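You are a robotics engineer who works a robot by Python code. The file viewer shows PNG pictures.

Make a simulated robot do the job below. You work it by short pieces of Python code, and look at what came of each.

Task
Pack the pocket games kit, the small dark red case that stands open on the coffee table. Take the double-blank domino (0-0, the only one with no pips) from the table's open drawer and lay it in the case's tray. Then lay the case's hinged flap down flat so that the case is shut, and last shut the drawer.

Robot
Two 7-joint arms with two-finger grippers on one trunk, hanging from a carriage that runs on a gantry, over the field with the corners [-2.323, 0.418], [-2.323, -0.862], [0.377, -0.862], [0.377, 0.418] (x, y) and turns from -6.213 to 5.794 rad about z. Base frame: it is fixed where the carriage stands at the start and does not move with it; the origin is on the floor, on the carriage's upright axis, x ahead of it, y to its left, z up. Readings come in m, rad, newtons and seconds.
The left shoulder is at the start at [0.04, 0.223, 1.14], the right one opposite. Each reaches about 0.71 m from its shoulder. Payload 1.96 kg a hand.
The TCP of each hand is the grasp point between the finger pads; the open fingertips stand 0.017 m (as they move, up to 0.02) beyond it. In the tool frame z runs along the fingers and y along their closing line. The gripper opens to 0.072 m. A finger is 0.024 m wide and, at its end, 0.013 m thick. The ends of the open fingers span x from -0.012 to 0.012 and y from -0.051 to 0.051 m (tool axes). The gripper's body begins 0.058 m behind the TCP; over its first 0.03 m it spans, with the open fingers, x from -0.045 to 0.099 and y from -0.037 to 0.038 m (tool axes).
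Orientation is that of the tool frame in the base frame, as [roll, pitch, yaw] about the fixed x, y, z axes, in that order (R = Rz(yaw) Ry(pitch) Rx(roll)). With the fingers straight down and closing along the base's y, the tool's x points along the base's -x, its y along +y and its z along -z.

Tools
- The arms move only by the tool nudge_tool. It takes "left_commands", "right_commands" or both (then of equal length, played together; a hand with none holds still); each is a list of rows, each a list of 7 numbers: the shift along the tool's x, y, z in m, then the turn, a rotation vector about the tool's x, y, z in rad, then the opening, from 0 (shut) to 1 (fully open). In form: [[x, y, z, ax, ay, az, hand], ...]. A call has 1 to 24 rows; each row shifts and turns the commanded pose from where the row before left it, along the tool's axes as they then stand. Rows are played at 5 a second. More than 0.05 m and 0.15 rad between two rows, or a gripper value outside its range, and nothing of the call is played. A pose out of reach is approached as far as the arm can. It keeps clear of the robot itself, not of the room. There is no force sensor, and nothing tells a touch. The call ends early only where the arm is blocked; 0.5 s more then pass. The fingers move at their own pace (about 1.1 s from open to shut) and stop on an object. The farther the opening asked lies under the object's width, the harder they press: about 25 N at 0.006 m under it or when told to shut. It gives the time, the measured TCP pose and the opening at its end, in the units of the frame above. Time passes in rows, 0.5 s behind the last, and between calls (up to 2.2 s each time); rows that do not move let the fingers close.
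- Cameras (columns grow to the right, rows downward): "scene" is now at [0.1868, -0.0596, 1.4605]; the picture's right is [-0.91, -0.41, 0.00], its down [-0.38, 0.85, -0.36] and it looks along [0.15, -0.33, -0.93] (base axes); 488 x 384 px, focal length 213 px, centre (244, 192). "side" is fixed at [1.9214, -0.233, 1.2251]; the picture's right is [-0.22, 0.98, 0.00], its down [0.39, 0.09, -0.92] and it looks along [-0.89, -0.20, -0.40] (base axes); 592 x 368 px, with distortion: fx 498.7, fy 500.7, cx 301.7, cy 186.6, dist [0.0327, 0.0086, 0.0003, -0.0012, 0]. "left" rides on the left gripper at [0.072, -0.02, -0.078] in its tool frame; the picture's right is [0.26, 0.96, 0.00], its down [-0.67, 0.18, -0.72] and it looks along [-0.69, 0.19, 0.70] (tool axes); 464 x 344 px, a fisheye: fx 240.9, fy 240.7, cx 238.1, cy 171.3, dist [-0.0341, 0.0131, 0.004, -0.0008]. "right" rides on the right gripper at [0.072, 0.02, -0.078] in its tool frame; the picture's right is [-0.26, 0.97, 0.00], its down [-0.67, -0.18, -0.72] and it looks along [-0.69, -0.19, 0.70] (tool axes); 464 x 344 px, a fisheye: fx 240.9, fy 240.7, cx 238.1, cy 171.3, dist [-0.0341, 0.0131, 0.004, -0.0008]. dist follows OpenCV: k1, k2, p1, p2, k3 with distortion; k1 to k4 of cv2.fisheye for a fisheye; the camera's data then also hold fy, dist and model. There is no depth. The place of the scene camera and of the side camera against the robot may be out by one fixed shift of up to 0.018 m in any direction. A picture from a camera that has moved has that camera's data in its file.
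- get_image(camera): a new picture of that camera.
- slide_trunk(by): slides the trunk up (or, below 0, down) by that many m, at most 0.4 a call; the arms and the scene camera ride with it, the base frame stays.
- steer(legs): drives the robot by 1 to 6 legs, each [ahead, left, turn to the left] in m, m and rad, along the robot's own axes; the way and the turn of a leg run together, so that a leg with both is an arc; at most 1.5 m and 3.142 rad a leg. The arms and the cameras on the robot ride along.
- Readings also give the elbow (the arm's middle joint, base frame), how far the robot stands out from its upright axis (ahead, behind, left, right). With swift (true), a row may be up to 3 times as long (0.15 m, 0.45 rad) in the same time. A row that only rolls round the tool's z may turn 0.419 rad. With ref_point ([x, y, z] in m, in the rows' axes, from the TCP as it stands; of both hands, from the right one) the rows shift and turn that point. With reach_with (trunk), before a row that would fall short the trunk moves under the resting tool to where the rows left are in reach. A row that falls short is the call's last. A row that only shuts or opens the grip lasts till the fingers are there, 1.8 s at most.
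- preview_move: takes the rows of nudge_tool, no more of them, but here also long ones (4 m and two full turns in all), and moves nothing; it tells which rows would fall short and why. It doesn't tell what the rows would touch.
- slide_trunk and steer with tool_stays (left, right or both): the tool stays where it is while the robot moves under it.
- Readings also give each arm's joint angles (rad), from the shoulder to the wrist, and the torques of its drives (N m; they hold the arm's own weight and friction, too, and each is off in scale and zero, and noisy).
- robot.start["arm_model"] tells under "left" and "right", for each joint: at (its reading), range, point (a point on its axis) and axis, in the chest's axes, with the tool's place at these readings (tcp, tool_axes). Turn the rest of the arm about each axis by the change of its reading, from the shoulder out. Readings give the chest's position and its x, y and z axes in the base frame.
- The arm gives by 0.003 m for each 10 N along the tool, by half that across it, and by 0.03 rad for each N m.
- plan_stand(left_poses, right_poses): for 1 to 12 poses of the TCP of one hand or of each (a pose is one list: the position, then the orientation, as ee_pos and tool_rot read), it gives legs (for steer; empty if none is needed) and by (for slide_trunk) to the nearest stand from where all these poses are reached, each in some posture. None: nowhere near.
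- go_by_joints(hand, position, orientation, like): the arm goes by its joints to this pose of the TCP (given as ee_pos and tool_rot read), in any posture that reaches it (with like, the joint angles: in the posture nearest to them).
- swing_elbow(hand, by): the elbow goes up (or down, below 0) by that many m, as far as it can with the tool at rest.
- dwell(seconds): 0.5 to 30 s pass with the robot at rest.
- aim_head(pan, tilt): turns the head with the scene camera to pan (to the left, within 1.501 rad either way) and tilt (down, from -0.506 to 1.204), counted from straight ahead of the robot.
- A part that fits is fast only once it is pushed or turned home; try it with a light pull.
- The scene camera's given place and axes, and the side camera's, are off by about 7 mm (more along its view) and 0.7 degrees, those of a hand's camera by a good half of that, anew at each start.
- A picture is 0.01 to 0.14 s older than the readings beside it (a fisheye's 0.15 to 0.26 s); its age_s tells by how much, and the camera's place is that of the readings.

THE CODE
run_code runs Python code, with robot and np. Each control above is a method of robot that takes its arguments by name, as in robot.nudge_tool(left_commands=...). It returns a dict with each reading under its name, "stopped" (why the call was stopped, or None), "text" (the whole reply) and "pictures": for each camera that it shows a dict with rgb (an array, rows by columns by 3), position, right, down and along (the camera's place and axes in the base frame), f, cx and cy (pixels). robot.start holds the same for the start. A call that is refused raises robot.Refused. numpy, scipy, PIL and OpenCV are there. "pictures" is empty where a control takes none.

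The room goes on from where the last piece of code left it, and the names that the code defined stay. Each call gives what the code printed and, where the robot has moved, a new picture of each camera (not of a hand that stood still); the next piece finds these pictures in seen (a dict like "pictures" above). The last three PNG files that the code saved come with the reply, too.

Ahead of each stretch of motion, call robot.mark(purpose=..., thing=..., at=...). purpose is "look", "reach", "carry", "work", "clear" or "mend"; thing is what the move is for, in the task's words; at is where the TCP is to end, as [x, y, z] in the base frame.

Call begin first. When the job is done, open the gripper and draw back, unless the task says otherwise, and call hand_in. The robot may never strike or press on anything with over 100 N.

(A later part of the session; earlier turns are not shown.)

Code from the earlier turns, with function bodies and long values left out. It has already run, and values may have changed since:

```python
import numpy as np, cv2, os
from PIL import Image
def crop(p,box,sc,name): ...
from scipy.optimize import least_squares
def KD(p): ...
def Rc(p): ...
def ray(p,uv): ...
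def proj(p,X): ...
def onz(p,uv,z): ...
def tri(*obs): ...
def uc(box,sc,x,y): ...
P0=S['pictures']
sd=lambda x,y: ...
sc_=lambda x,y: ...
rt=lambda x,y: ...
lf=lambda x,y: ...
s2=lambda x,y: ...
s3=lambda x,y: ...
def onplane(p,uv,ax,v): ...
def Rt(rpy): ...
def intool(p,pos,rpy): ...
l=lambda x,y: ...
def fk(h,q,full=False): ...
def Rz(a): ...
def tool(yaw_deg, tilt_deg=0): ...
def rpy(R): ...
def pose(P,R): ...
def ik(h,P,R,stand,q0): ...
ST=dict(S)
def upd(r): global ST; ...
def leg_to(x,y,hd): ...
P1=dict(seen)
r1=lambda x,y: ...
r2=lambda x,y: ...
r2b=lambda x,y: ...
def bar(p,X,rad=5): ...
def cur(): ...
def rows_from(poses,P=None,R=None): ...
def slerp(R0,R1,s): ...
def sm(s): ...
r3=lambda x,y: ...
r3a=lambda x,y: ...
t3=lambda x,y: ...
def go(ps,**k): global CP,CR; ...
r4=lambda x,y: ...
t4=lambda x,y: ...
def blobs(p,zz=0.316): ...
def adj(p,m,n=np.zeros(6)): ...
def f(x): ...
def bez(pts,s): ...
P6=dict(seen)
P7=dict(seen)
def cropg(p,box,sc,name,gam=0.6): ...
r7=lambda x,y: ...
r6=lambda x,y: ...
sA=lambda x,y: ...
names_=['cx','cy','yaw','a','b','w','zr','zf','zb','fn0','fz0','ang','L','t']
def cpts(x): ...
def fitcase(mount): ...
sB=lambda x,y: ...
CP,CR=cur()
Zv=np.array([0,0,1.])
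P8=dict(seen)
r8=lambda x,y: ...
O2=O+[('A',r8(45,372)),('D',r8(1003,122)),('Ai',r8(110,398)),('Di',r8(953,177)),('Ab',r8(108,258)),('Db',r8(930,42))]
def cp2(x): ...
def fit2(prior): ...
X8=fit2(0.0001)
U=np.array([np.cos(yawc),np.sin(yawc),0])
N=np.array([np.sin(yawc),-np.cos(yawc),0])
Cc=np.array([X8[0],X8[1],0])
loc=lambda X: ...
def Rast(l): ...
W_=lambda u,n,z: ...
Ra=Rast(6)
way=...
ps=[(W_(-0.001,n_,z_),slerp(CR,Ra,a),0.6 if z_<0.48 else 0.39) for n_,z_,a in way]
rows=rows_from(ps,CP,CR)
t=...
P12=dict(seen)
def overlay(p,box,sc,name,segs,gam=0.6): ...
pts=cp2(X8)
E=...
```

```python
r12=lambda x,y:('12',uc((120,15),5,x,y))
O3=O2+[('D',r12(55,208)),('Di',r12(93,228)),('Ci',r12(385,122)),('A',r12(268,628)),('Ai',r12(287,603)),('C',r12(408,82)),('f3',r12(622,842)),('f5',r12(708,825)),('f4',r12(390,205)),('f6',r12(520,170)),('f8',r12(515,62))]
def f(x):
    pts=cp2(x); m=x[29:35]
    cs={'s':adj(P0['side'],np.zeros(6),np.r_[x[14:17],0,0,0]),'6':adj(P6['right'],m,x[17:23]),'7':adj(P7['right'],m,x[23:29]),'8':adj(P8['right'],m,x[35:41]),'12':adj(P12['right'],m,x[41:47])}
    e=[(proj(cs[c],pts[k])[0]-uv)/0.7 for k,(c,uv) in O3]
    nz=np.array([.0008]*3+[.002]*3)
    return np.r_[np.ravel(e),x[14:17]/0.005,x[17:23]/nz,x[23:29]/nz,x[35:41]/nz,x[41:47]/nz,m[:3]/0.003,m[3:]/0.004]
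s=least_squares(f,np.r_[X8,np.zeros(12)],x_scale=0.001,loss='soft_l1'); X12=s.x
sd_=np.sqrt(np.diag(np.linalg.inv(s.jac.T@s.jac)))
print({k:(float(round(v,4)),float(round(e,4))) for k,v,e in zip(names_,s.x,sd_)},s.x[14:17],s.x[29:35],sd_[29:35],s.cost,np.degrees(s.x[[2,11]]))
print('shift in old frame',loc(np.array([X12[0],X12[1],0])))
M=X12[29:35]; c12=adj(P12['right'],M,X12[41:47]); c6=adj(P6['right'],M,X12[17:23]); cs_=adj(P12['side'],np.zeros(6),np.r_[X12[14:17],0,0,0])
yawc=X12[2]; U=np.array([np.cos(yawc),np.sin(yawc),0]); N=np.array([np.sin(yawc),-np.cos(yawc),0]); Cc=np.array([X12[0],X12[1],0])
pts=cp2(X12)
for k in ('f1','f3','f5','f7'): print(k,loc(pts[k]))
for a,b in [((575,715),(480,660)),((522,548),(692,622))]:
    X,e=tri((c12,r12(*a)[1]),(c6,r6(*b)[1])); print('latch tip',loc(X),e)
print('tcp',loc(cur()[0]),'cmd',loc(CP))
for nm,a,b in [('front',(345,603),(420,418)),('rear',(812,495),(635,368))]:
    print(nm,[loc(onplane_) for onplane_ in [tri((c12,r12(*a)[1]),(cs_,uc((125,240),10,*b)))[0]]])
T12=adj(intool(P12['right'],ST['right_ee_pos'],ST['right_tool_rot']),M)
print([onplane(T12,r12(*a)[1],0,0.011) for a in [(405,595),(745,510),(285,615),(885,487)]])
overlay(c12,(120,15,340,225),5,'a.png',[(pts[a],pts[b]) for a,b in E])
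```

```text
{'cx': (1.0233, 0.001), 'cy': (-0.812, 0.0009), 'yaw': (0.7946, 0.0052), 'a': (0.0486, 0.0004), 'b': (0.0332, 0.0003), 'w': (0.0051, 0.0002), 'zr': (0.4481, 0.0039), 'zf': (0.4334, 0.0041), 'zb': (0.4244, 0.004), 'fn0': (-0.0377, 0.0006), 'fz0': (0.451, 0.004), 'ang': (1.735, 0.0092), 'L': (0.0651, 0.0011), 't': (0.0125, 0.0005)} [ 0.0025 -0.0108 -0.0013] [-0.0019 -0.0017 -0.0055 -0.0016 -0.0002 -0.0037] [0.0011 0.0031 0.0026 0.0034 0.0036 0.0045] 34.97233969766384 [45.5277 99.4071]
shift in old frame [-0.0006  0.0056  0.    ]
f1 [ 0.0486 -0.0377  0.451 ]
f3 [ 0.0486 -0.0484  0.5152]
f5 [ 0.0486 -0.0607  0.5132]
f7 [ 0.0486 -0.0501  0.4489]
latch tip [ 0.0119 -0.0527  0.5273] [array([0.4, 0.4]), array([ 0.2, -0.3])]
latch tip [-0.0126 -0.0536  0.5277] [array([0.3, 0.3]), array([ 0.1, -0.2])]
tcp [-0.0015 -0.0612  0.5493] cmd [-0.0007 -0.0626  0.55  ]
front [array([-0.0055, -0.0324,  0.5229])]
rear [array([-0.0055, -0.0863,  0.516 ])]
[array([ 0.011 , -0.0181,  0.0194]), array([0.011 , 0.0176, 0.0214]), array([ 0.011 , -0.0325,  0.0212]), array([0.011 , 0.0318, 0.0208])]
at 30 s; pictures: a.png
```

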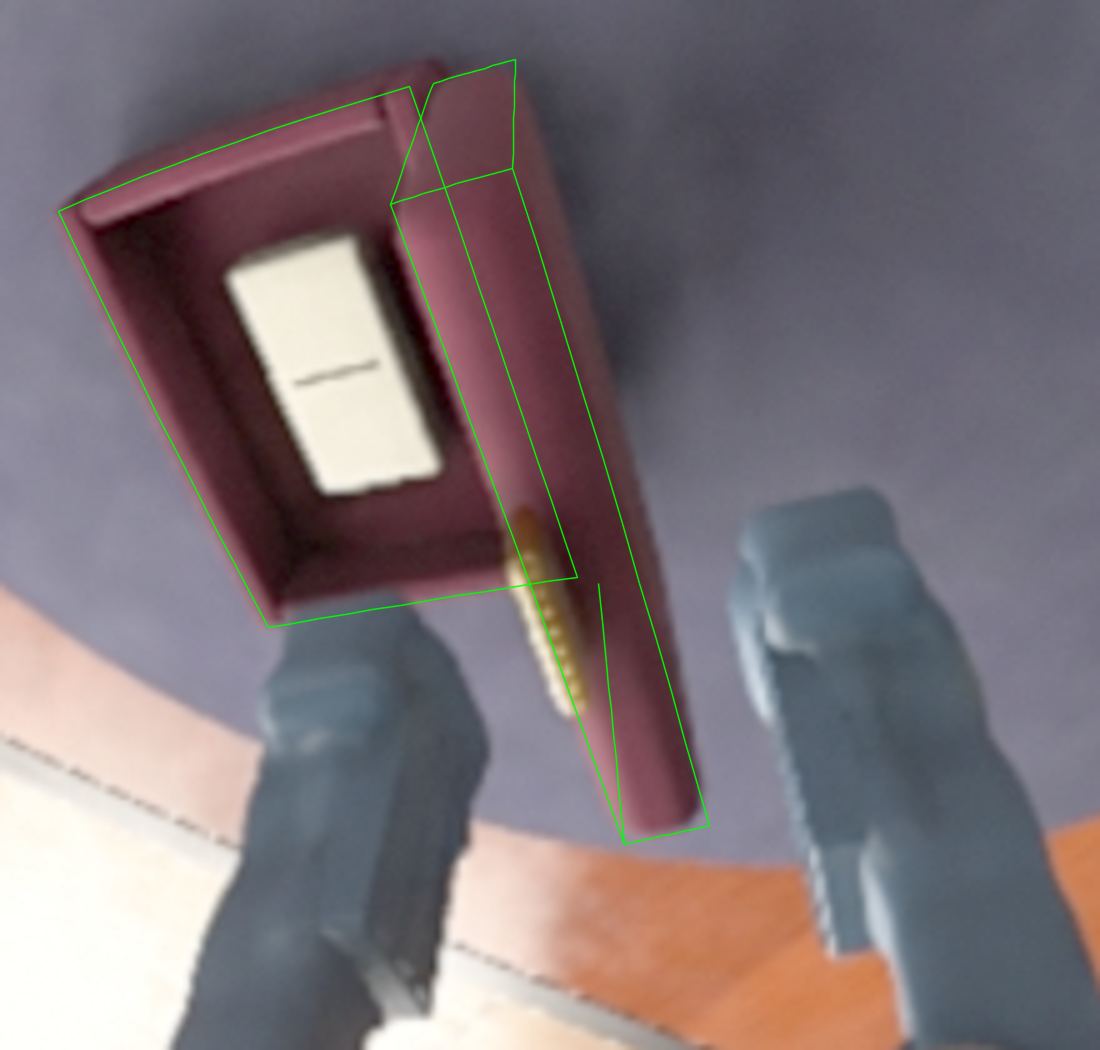

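```python
Hh=np.array([-0.0365,0.4463])
def dvec(t): t=np.radians(t); return np.array([np.cos(t),np.sin(t)]),np.array([-np.sin(t),np.cos(t)])
def from_rear(T,w,lean):
    l=np.radians(lean); zd=np.array([np.sin(l),-np.cos(l)]); fw=np.array([np.cos(l),np.sin(l)])
    p=T+(w/2+0.002)*fw-0.0195*zd
    return (W_(0,p[0],p[1]),Rast(lean),w/0.072)
def rear(th,rho): d,o=dvec(th); return Hh+rho*d+0.0135*o
w=0.39*0.072
ps=[(W_(0,-0.0585,0.541),Rast(6),0.39),(W_(0,-0.056,0.529),Rast(6),0.39),(W_(0,-0.052,0.520),Rast(6),0.39)]
for th,l in [(99,5),(93,4),(86,3),(79,2),(73,1),(68,0)]: ps.append(from_rear(rear(th,0.055),w,l))
for p in ps: print(loc(p[0]))
robot.mark(purpose='work',thing="case's hinged flap",at=[float(v) for v in ps[-1][0]])
r=go(ps); print(loc(cur()[0]))
P13={'right':robot.get_image(camera='right')['pictures']['right'],'side':robot.get_image(camera='side')['pictures']['side']}
cropg(P13['side'],(125,240,215,345),10,'b.png',0.7)
cropg(P13['right'],(120,15,340,225),5,'a.png')
```

```text
[ 0.     -0.0585  0.541 ]
[ 0.    -0.056  0.529]
[-0.    -0.052  0.52 ]
[-0.     -0.0442  0.5193]
[-0.     -0.0382  0.5211]
[ 0.     -0.0311  0.5224]
[-0.     -0.0239  0.5229]
[ 0.     -0.0176  0.5226]
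[ 0.     -0.0124  0.5219]
stopped None t 32.7
  right_ee_pos [1.0145, -0.8053, 0.522]
  right_tool_rot [-3.139, -0.004, -2.35]
  right_gripper_width 0.0287
  right_joint angles [1.854, 0.862, -0.745, 1.243, -0.579, -0.463, -0.412]
  right_joint torques [9.44, -2.94, -4.25, -2.96, -0.1, -0.07, -0.01]
  right_elbow [0.8508, -0.7452, 0.8965]
  robot x, y, heading [0.3746, -0.7182, 1.088]
  chest position [0.3756, -0.7179, 0.8741]
  err [ 0.     -0.0019  0.0001] [0.0026 0.004  0.003 ]
[-0.0014 -0.011   0.522 ]
at 33 s; pictures: scene, right, side, b.png, a.png
```

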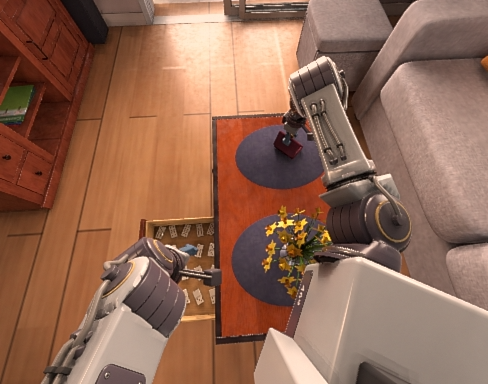

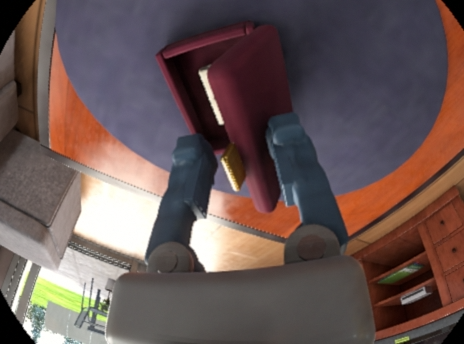

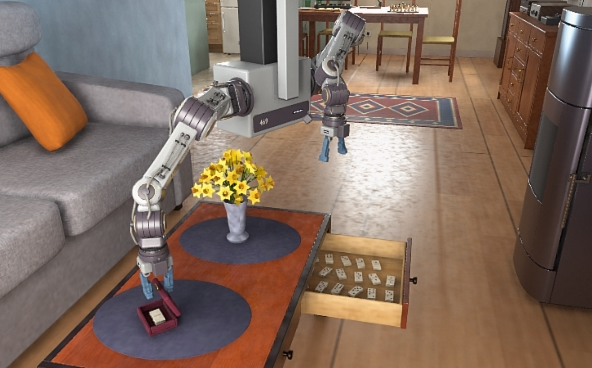

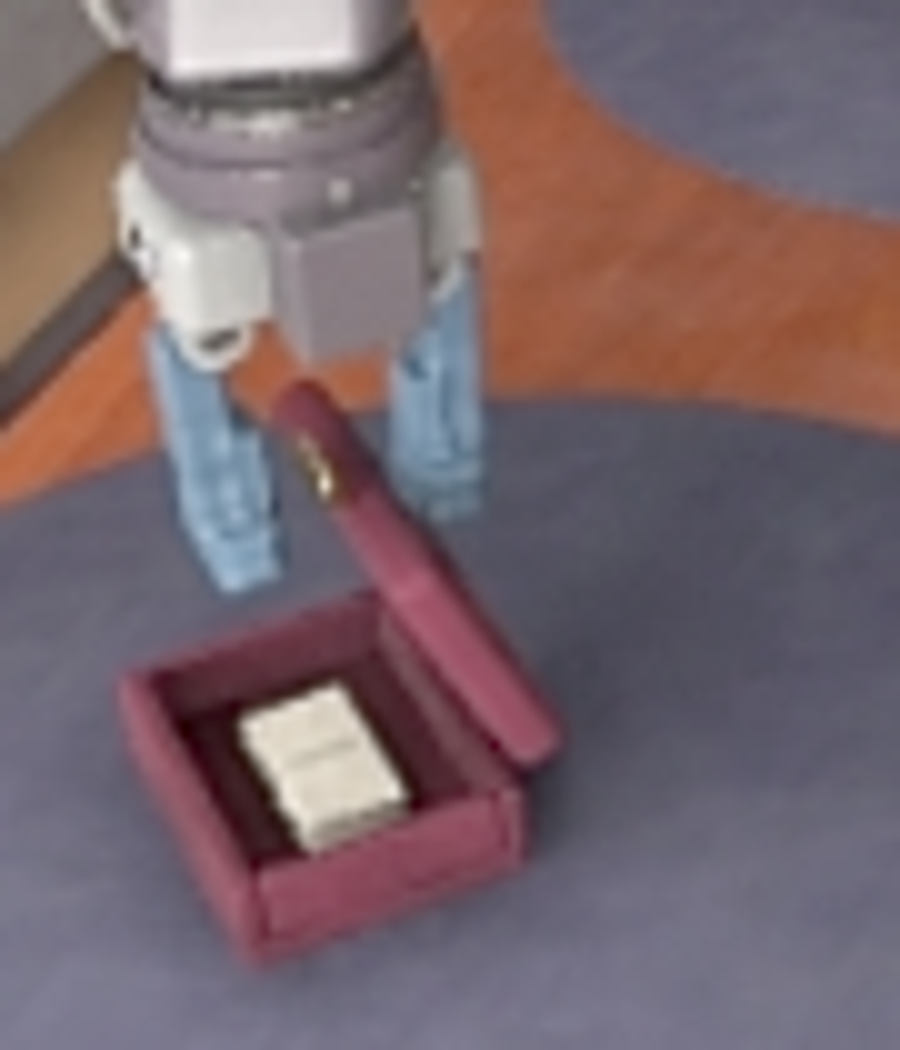

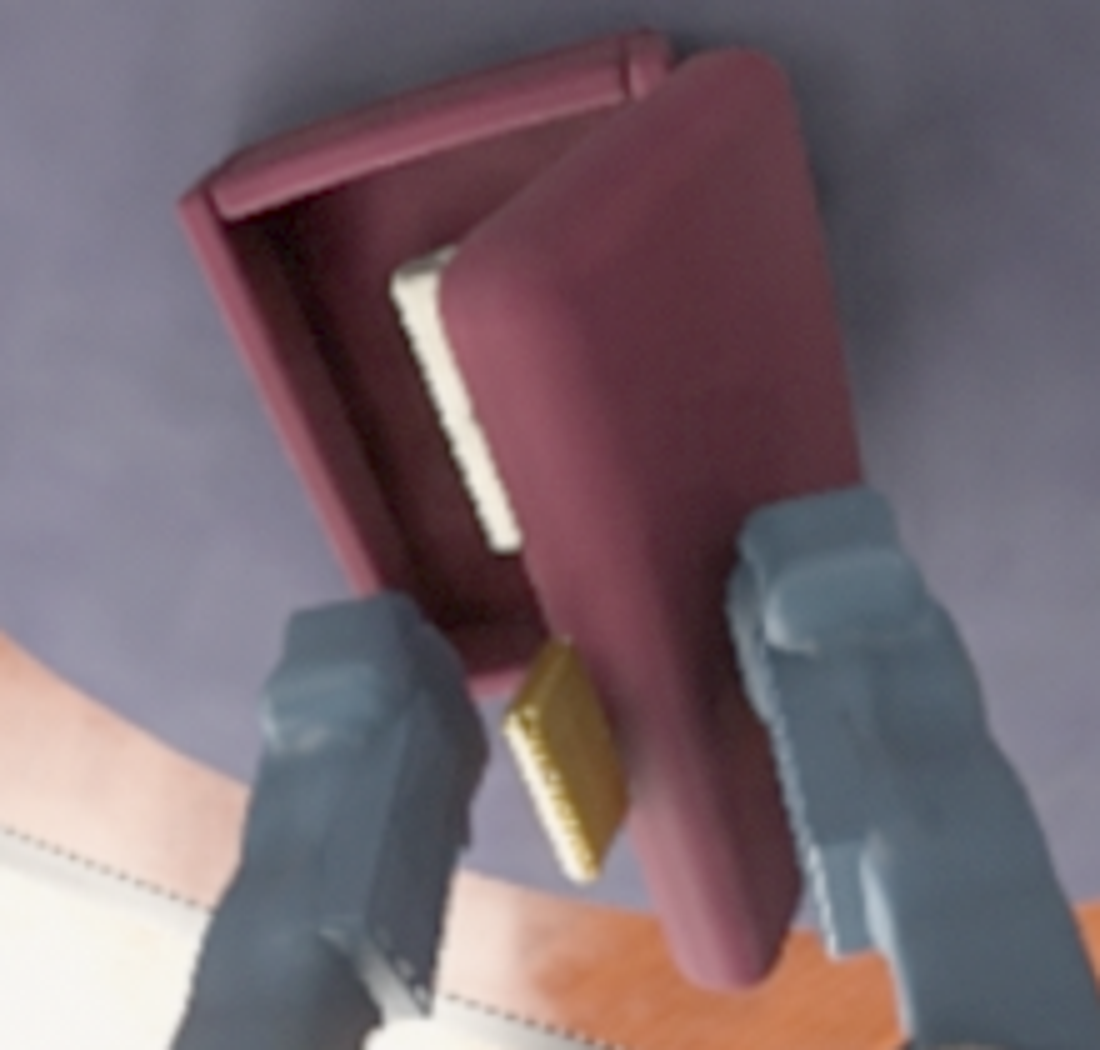

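```python
plan=[(61,0.053,0.036,0),(53,0.050,0.036,0),(45,0.048,0.036,0),(37,0.047,0.044,0),(29,0.046,0.044,0),(21,0.046,0.044,0.5),(14,0.046,0.044,1),(8,0.046,0.044,1.5),(3,0.046,0.044,2),(0,0.046,0.044,2)]
ps=[from_rear(rear(th,rho),w,l) for th,rho,w,l in plan]
for p in ps: print(loc(p[0]))
t=robot.preview_move(right_commands=rows_from(ps+[(ps[-1][0]-0.004*Zv,ps[-1][1],ps[-1][2])],CP,CR))['text']; print(t)
if t.startswith('every'):
    robot.mark(purpose='work',thing="case's hinged flap",at=[float(v) for v in ps[-1][0]])
    r=go(ps); print(loc(cur()[0]))
    P14={'right':robot.get_image(camera='right')['pictures']['right'],'side':robot.get_image(camera='side')['pictures']['side']}
    cropg(P14['side'],(120,265,200,345),12,'b.png',0.7)
    cropg(P14['right'],(140,25,400,235),4,'a.png')
```

```text
[ 0.     -0.0026  0.5187]
[-0.      0.0028  0.5139]
[-0.      0.0079  0.5093]
[0.     0.0169 0.5049]
[-0.      0.0212  0.4999]
[-0.      0.0254  0.4951]
[0.     0.0285 0.4904]
[0.     0.0307 0.4862]
[-0.      0.032   0.4825]
[0.     0.0328 0.4801]
every row is in reach
stopped None t 35.2
  right_ee_pos [1.0464, -0.8335, 0.4819]
  right_tool_rot [-3.123, -0.005, -2.342]
  right_gripper_width 0.0448
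  right_joint angles [1.484, 1.061, -0.374, 0.822, -0.539, -0.618, -0.419]
  right_joint torques [4.87, 3.82, -3.13, -3.04, 1.25, 0.78, 0.07]
  right_elbow [0.8515, -0.7938, 0.8368]
  robot x, y, heading [0.3745, -0.7182, 1.088]
  chest position [0.3754, -0.7177, 0.8744]
  err [-0.0003  0.0015  0.0018] [-0.0163  0.0049 -0.0051]
[0.0009 0.0315 0.4819]
at 35 s; pictures: scene, right, side, b.png, a.png
```

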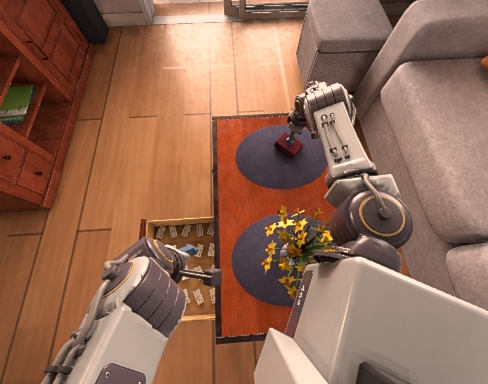

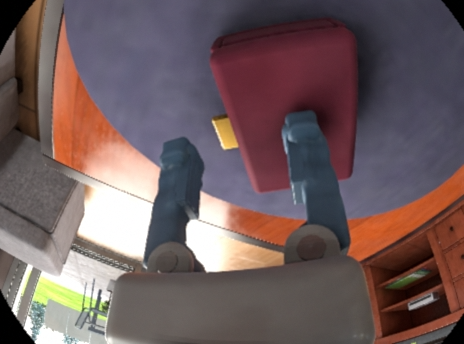

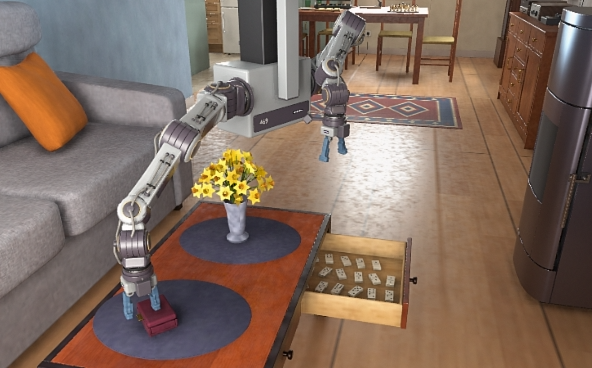

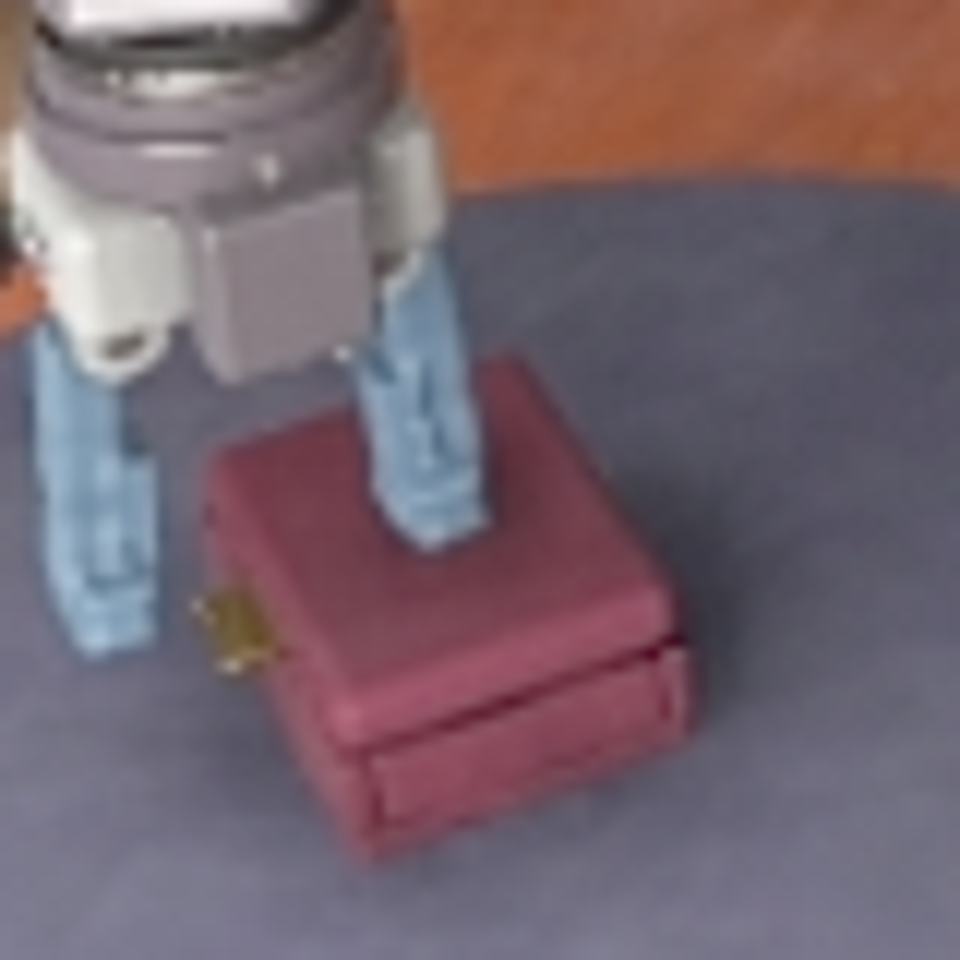

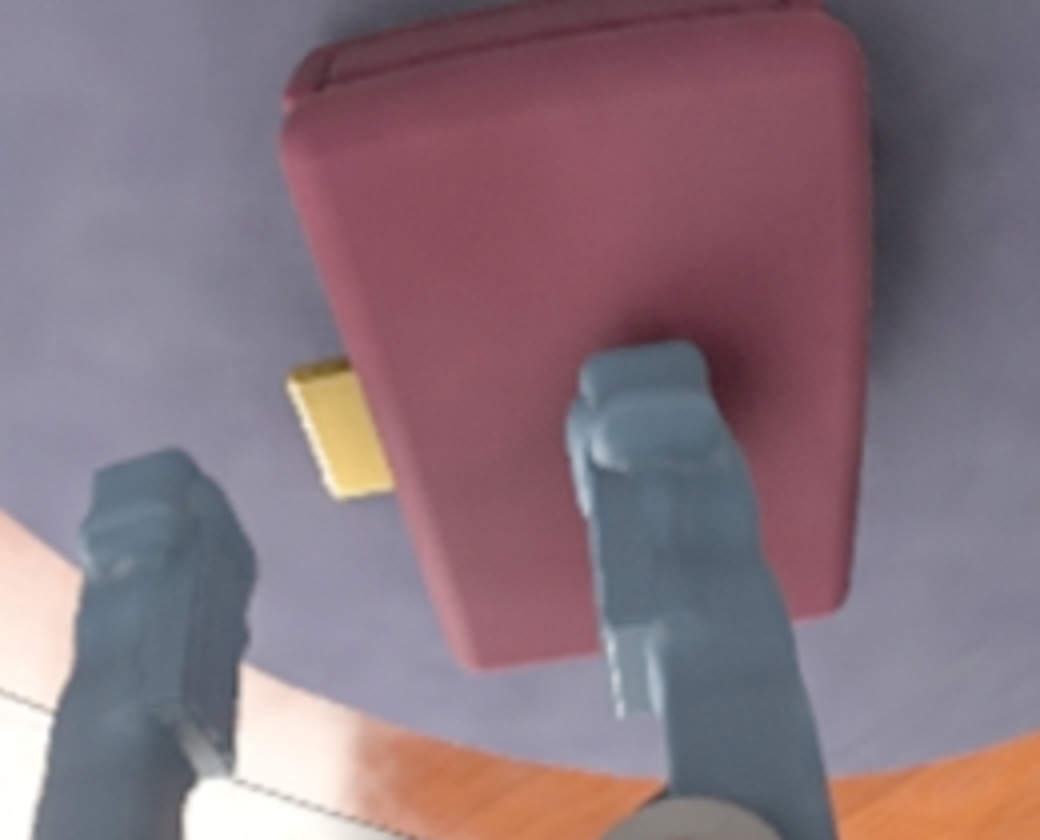

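```python
cropg(P7['left'],(20,0,350,160),4,'a.png',0.8)
cropg(P14['side'],(260,200,430,368),6,'b.png',0.8)
Rd=tool(-90,-60); print(Rd)
q=np.array([1.2,0.1,0,1.5,0,-0.5,-0.5])
for y in (-0.12,-0.2,-0.3,-0.4,-0.48):
    q,e,pts_=ik('right',[0.575,y,0.347],Rd,(0.284,-0.14,np.radians(62),0.874),q); print(y,q.round(2),round(e,4),pts_[3],np.linalg.norm(pts_[5]-pts_[1]).round(3))
```

```text
[[ 0.    -1.     0.   ]
 [-0.5   -0.    -0.866]
 [ 0.866 -0.    -0.5  ]]
-0.12 [ 0.93 -0.25 -0.26  0.87  0.2  -1.11 -0.31] 0.0001 [ 0.5375 -0.0163  0.7008] 0.507
-0.2 [ 0.96 -0.21 -0.23  1.18  0.19 -0.82 -0.29] 0.0 [ 0.5489 -0.0161  0.704 ] 0.474
-0.3 [ 0.86 -0.12 -0.25  1.35  0.17 -0.52 -0.3 ] 0.0 [ 0.561  -0.0397  0.684 ] 0.451
-0.4 [ 0.67 -0.01 -0.29  1.37  0.14 -0.29 -0.31] 0.0 [ 0.5695 -0.0863  0.6535] 0.449
-0.48 [ 0.47  0.09 -0.31  1.27  0.11 -0.17 -0.33] 0.0 [ 0.5715 -0.1402  0.6317] 0.463
at 35 s; pictures: a.png, b.png
```

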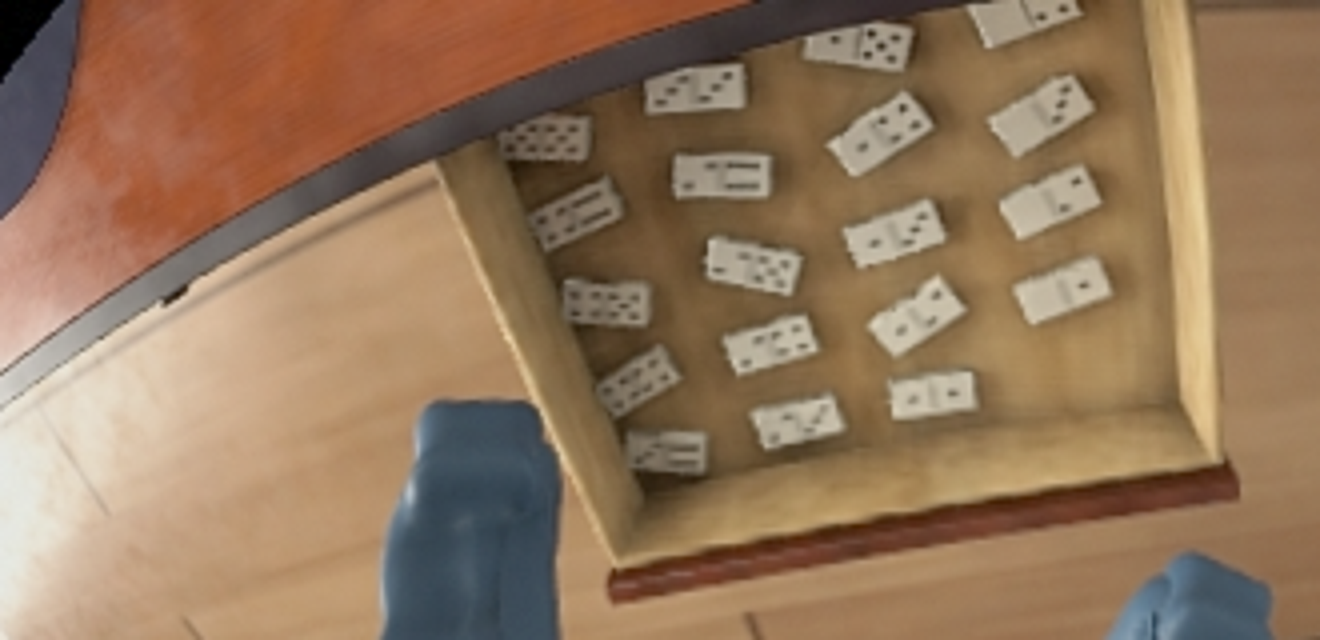

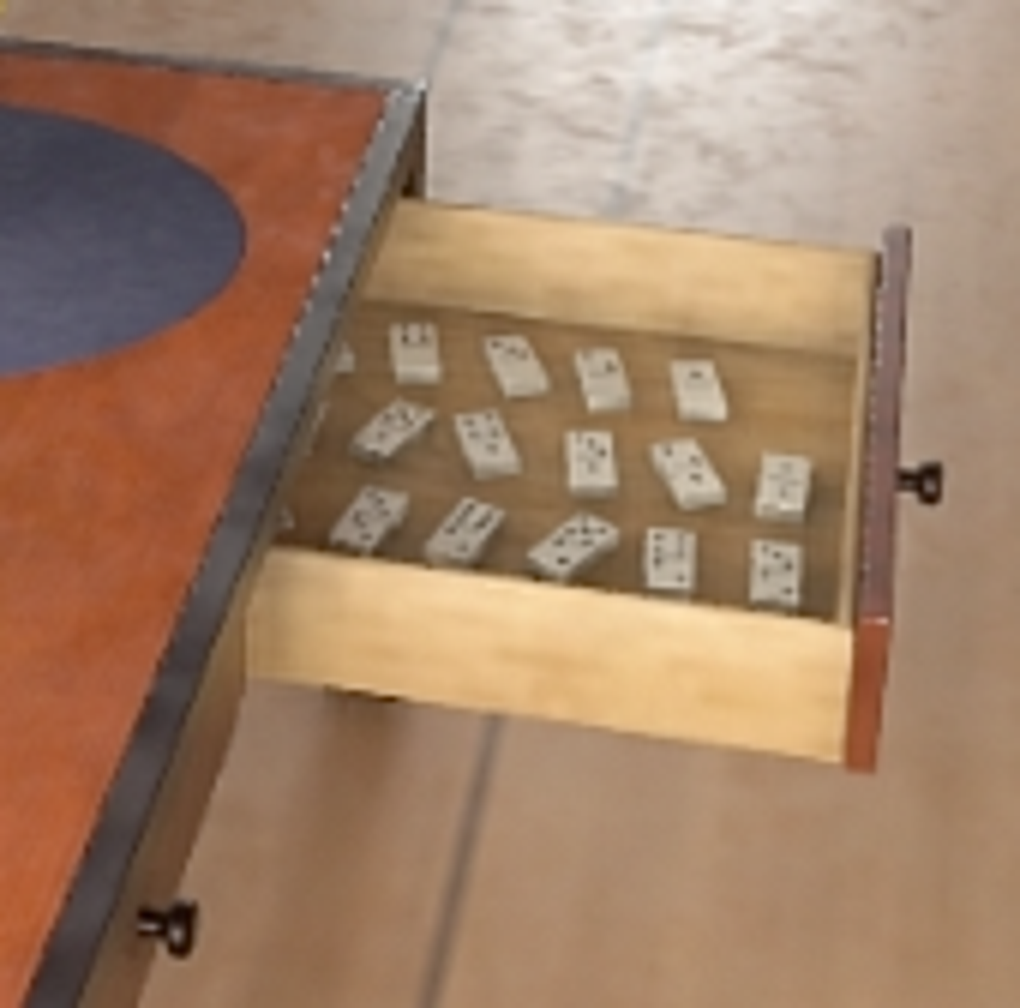

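```python
Pr=np.array([0.95,-0.70,0.57]); Rr=tool(-115,-10); gw=0.044/0.072
n=7; ps=[]
for i in range(1,n+1):
    s=i/n; e=0.45*s+0.55*sm(s)
    ps.append((bez([CP,CP+[0,0,0.07],Pr+[0.05,-0.07,0],Pr],e),slerp(CR,Rr,sm(s)),gw))
rows=np.array(rows_from(ps,CP,CR)); print(np.linalg.norm(rows[:,:3],axis=1),np.linalg.norm(rows[:,3:6],axis=1))
robot.mark(purpose='clear',thing="case's hinged flap",at=[float(v) for v in Pr])
r=go(ps)
P15={'right':robot.get_image(camera='right')['pictures']['right'],'side':robot.get_image(camera='side')['pictures']['side']}
cropg(P15['side'],(120,265,200,345),12,'b.png',0.7)
```

```text
[0.0187 0.0255 0.0309 0.0366 0.0391 0.0352 0.0242] [0.0211 0.0544 0.0743 0.081  0.0743 0.0544 0.0211]
stopped None t 37.3
  right_ee_pos [0.9505, -0.7001, 0.569]
  right_tool_rot [3.141, -0.177, -2.005]
  right_gripper_width 0.0436
  right_joint angles [1.946, 0.349, -0.84, 1.574, -0.621, -0.508, -0.461]
  right_joint torques [12.98, -2.03, -5.64, -2.41, 0.04, -0.22, 0.01]
  right_elbow [0.7939, -0.6319, 0.9417]
  robot x, y, heading [0.3746, -0.7182, 1.088]
  chest position [0.3767, -0.7177, 0.8695]
  err [ 0.0005 -0.0001 -0.001 ] [-0.0002  0.0025 -0.0021]
at 37 s; pictures: scene, right, side, b.png
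```

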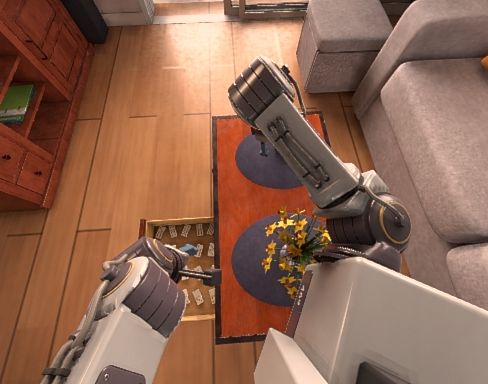

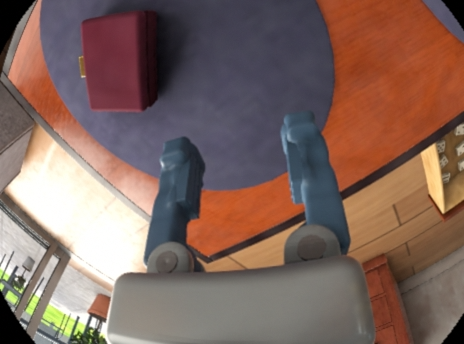

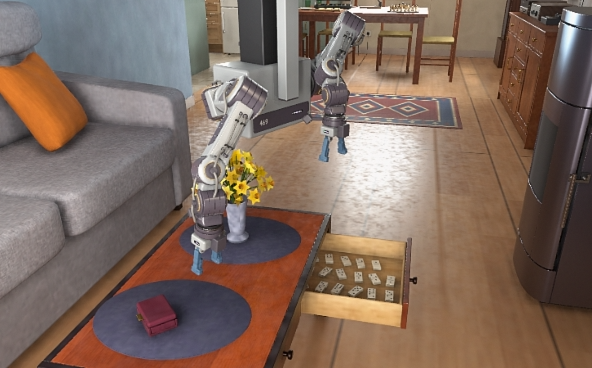

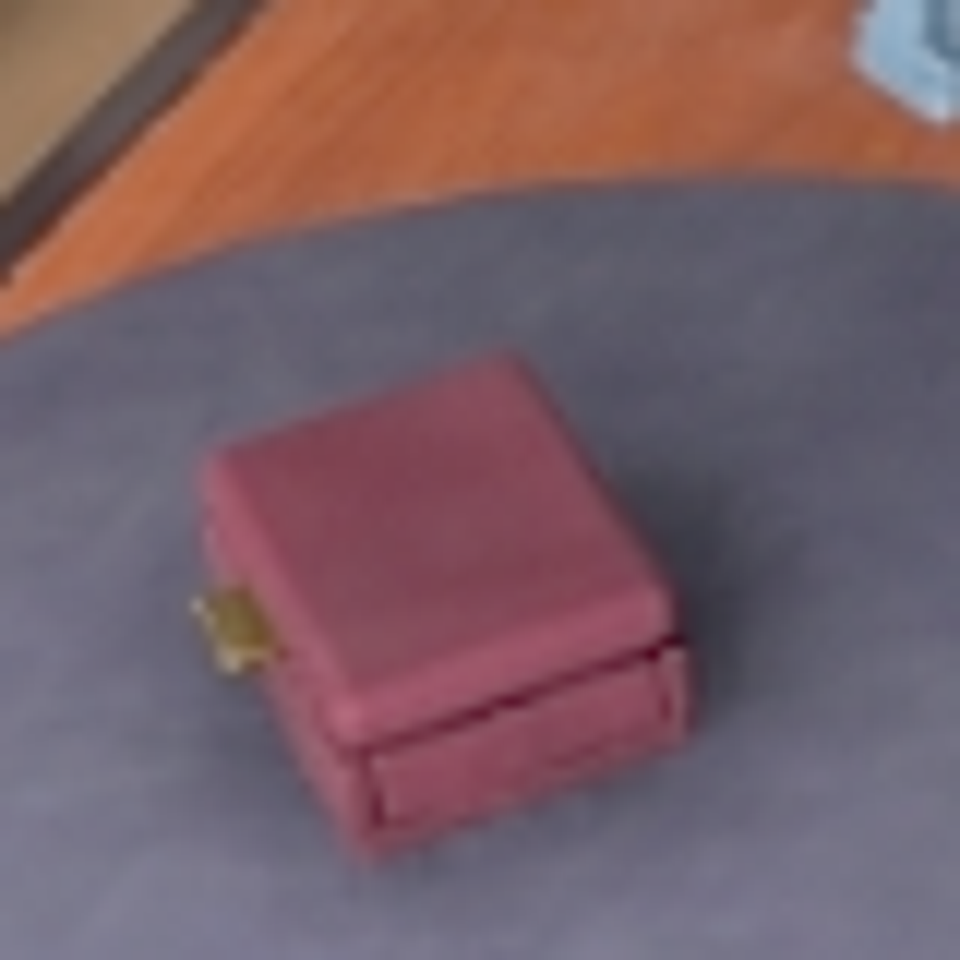

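```python
print('cabinet',onz(P1['scene'],(140,187),0),onz(P1['scene'],(157,55),0))
L=leg_to(0.27,-0.12,ST['robot x, y, heading'][2]); print(L)
robot.mark(purpose='reach',thing='drawer',at=[0.846,-0.10,0.57])
r=upd(robot.steer(legs=[L]))
```

```text
cabinet [0.9536 0.5342 0.    ] [2.3621 0.5243 0.    ]
[0.4812644874894471, 0.3703631907756489, 0.0]
stopped None t 41.0
  right_ee_pos [0.844, -0.1029, 0.5691]
  right_tool_rot [3.141, -0.177, -2.004]
  right_gripper_width 0.0436
  right_joint angles [1.946, 0.349, -0.84, 1.574, -0.621, -0.508, -0.463]
  right_joint torques [12.5, -3.11, -5.65, -2.1, 0.21, -0.18, 0.03]
  right_elbow [0.6896, -0.0399, 0.9396]
  robot x, y, heading [0.2702, -0.1214, 1.087]
  chest position [0.2708, -0.1211, 0.8702]
at 41 s; pictures: scene, right, left, side
```

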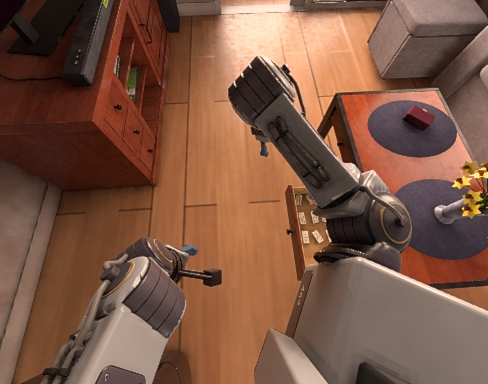

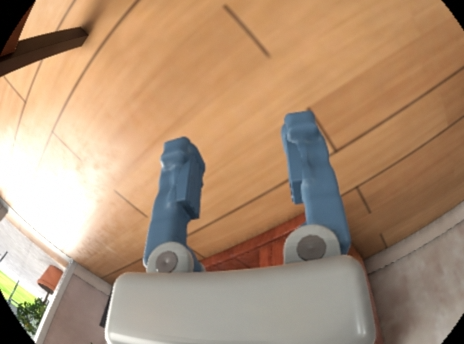

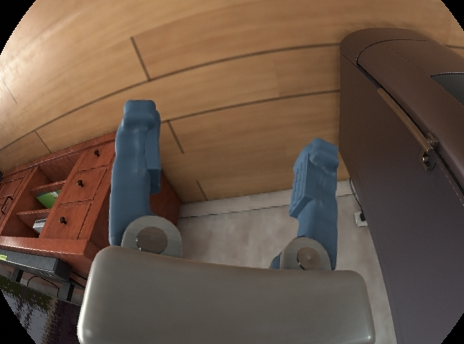

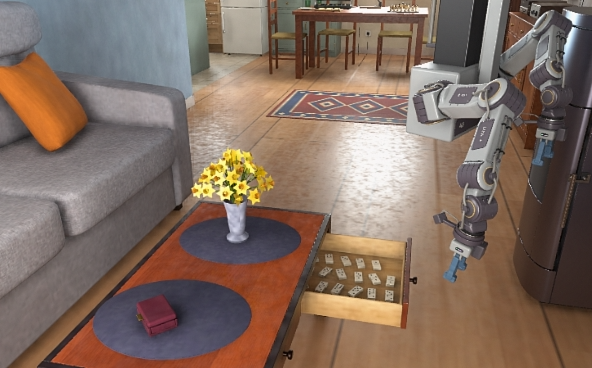

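```python
CP,CR=cur()
Pd=np.array([0.575,-0.14,0.347]); n=13; ps=[]
for i in range(1,n+1):
    s=i/n; e=0.5*s+0.5*sm(s)
    ps.append((bez([CP,np.array([0.68,-0.09,0.50]),np.array([0.575,-0.08,0.365]),Pd],e),slerp(CR,Rd,0.5*s+0.5*sm(s)),gw))
rows=rows_from(ps,CP,CR); print(np.linalg.norm(np.array(rows)[:,:3],axis=1).max(),np.linalg.norm(np.array(rows)[:,3:6],axis=1).max())
t=robot.preview_move(right_commands=rows+rows_from([(Pd+[0,-0.35,0],Rd,gw)],Pd,Rd))['text']; print(t)
if t.startswith('every'):
    robot.mark(purpose='reach',thing='drawer',at=[float(v) for v in Pd])
    r=go(ps)
```

```text
0.041732907770979884 0.09277606456045748
every row is in reach
stopped None t 44.1
  right_ee_pos [0.574, -0.1409, 0.3461]
  right_tool_rot [-3.137, -1.048, -1.579]
  right_gripper_width 0.0436
  right_joint angles [0.958, -0.258, -0.424, 1.056, -0.129, -0.958, -0.084]
  right_joint torques [9.6, 0.99, -2.73, 0.3, 0.18, -0.64, -0.01]
  right_elbow [0.5285, 0.0086, 0.7027]
  robot x, y, heading [0.2701, -0.1212, 1.087]
  chest position [0.2709, -0.1216, 0.8702]
  err [-0.001  -0.0009 -0.0009] [-0.0025  0.0008  0.0041]
at 44 s; pictures: scene, right, side
```

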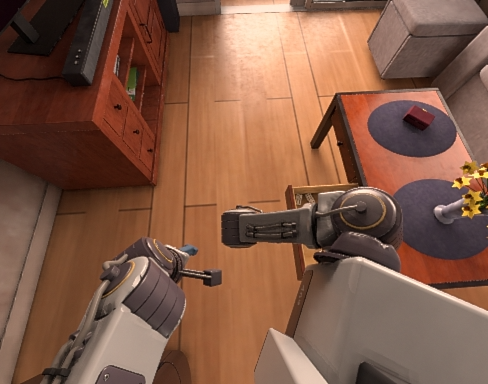

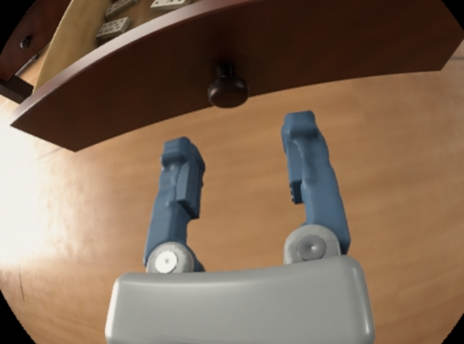

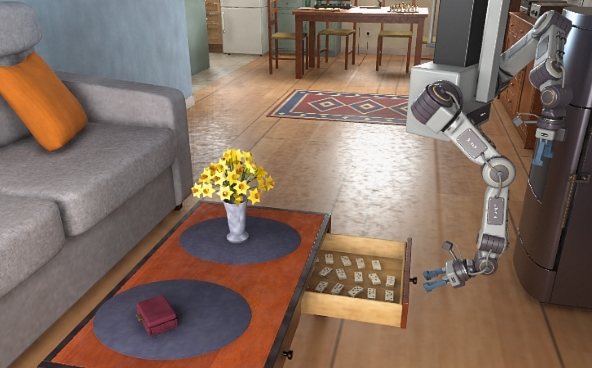

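```python
P16=dict(seen)
c16=adj(P16['right'],M); cs_=adj(P16['side'],np.zeros(6),np.r_[X12[14:17],0,0,0])
print('knob',tri((c16,(228,92)),(cs_,sd(1260,321)[1])))
print('knob2',tri((c16,(25,43)),(cs_,sd(757,618)[1])))
print('panel corner top +x',tri((c16,(11,125)),(cs_,sd(1233,412)[1])),'bottom',tri((c16,(75,151)),(cs_,sd(1224,515)[1])))
print('side only',onplane(*[cs_,sd(1260,321)[1]],2,0.341),onplane(cs_,sd(757,618)[1],2,0.341))
print('table edge',onz(cs_,(330,214),0.42),onz(cs_,(272,367),0.42))
cropg(P16['right'],(0,0,300,170),4,'a.png',0.6)
```

```text
knob (array([ 0.5786, -0.1869,  0.3382]), [array([ 0.3, -2.6]), array([0.4, 0.4])])
knob2 (array([ 0.9788, -0.4876,  0.3387]), [array([-0. , -1.1]), array([0.5, 0.9])])
panel corner top +x (array([ 0.7596, -0.2053,  0.3816]), [array([ 0.1, -2.6]), array([0.7, 0.5])]) bottom (array([ 0.761 , -0.2056,  0.2966]), [array([ 0. , -0.8]), array([0.3, 0.2])])
side only [ 0.5812 -0.1883  0.341 ] [ 0.9785 -0.489   0.341 ]
table edge [ 0.3513 -0.494   0.42  ] [ 1.1095 -0.4936  0.42  ]
at 44 s; pictures: a.png
```

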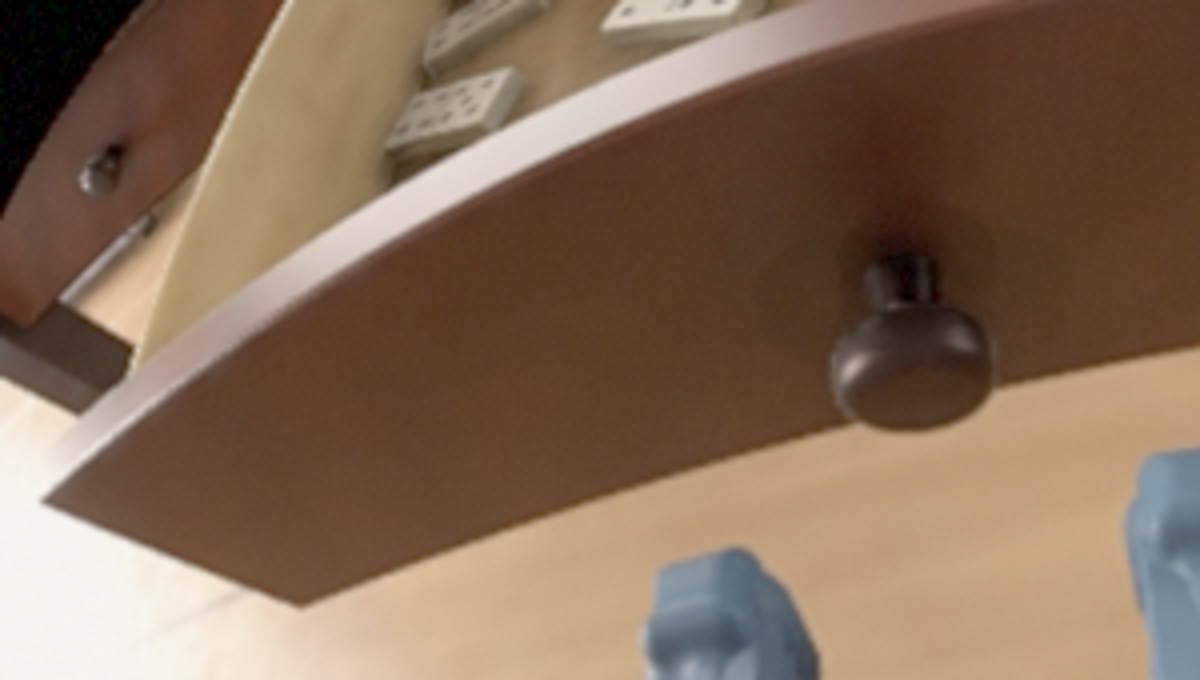

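```python
ys=[-0.157,-0.171,-0.180,-0.188,-0.199,-0.215,-0.236,-0.261,-0.287,-0.313,-0.339,-0.365,-0.390,-0.412,-0.431,-0.447,-0.459,-0.467,-0.471]
ps=[(np.array([0.578,y,0.346]),Rd,gw) for y in ys]
robot.mark(purpose='work',thing='drawer',at=[0.578,-0.482,0.346])
r=go(ps)
P17={'right':robot.get_image(camera='right')['pictures']['right'],'side':robot.get_image(camera='side')['pictures']['side']}
cropg(P17['side'],(260,200,400,368),6,'b.png',0.7)
cropg(P17['right'],(0,0,464,260),3,'a.png',0.6)
```

```text
stopped None t 48.4
  right_ee_pos [0.5788, -0.4695, 0.3443]
  right_tool_rot [-3.137, -1.044, -1.575]
  right_gripper_width 0.0436
  right_joint angles [0.41, 0.028, -0.522, 1.232, -0.105, -0.169, -0.178]
  right_joint torques [-0.47, 7.38, -2.69, 4.1, 0.47, -0.73, 0.05]
  right_elbow [0.5466, -0.1272, 0.6237]
  robot x, y, heading [0.2701, -0.1212, 1.087]
  chest position [0.2709, -0.1209, 0.8706]
  err [ 0.0008  0.0015 -0.0017] [ 0.001  -0.0032  0.0021]
at 48 s; pictures: scene, right, side, b.png, a.png
```

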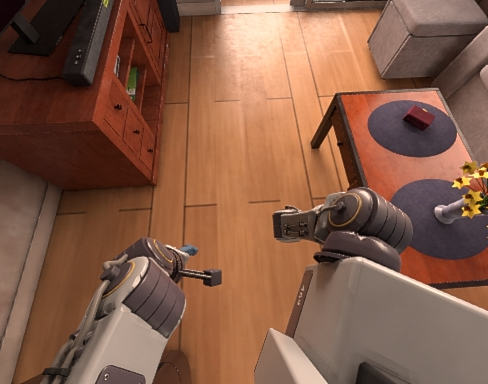

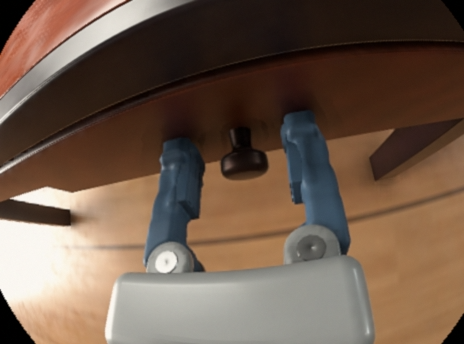

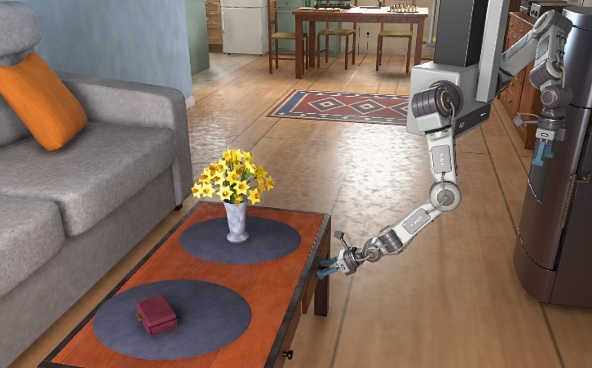

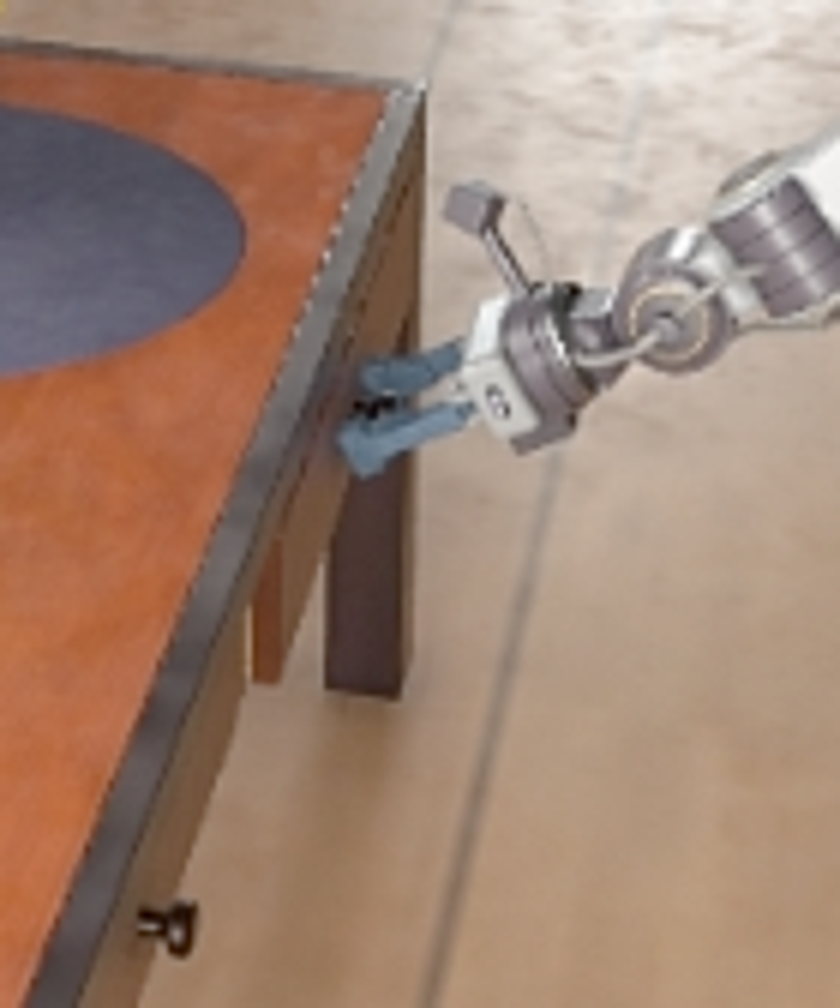

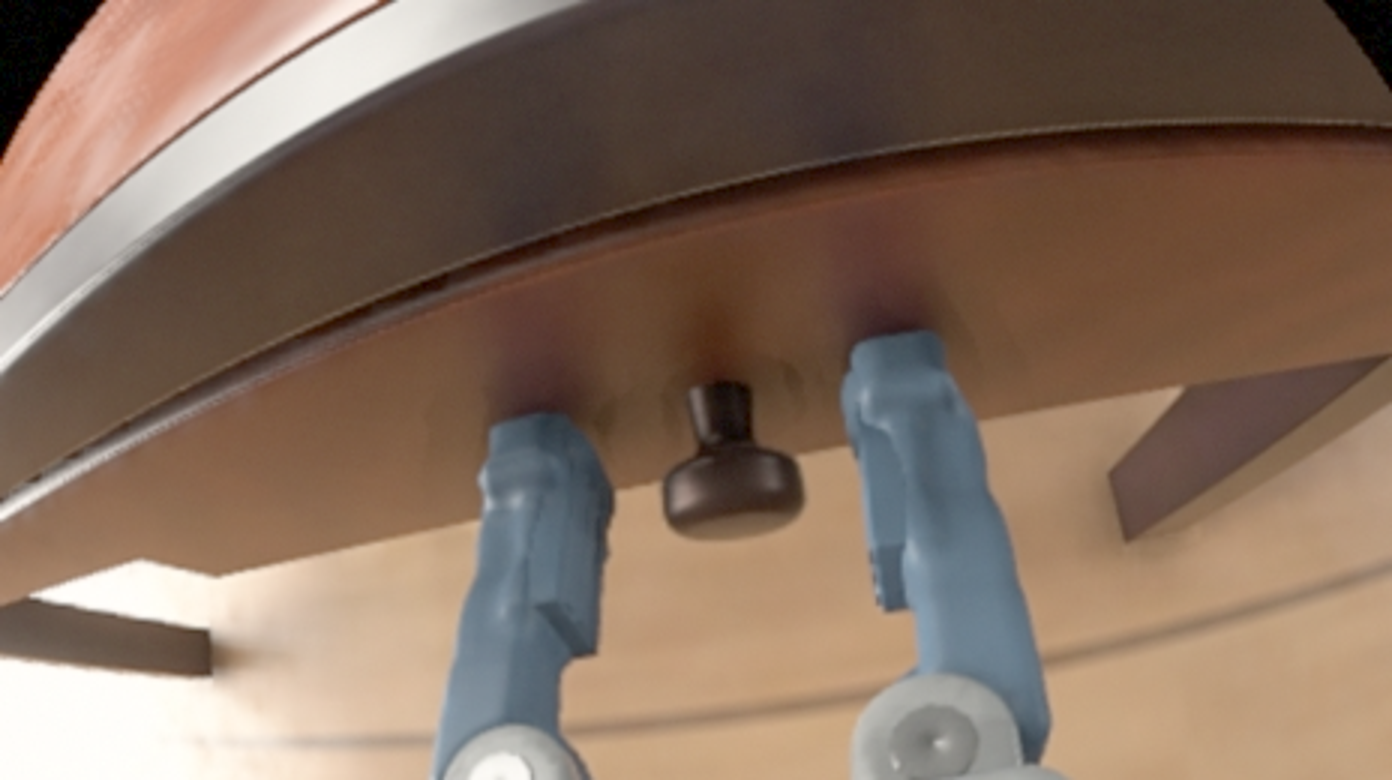

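```python
sc6=lambda x,y:uc((260,200),6,x,y)
a=onz(cs_,sc6(281,686),0.2966); b=onz(cs_,sc6(247,690),0.2966); c=onz(cs_,sc6(140,1000),0.2966); a0=onz(cs_,sc6(875,773),0.2966)
print(a,b,c,a0,a[1]-b[1],a0[1]-a[1])
c17=adj(P17['right'],M); h=lambda x,y:uc((0,0),3,x,y)
print(onz(c17,h(217,577),0.2966),onz(c17,h(143,559),0.2966),onz(c17,h(30,598),0.2966),onz(c17,h(700,473),0.2966))
cropg(P17['side'],(285,275,325,330),18,'b.png',0.7)
```

```text
[ 0.7602 -0.4913  0.2966] [ 0.7668 -0.5068  0.2966] [ 0.976  -0.5057  0.2966] [ 0.7608 -0.207   0.2966] 0.015499332006701838 0.2842904790706584
[ 0.7624 -0.4894  0.2966] [ 0.8164 -0.5036  0.2966] [ 0.9442 -0.5017  0.2966] [ 0.5919 -0.4894  0.2966]
at 48 s; pictures: b.png
```

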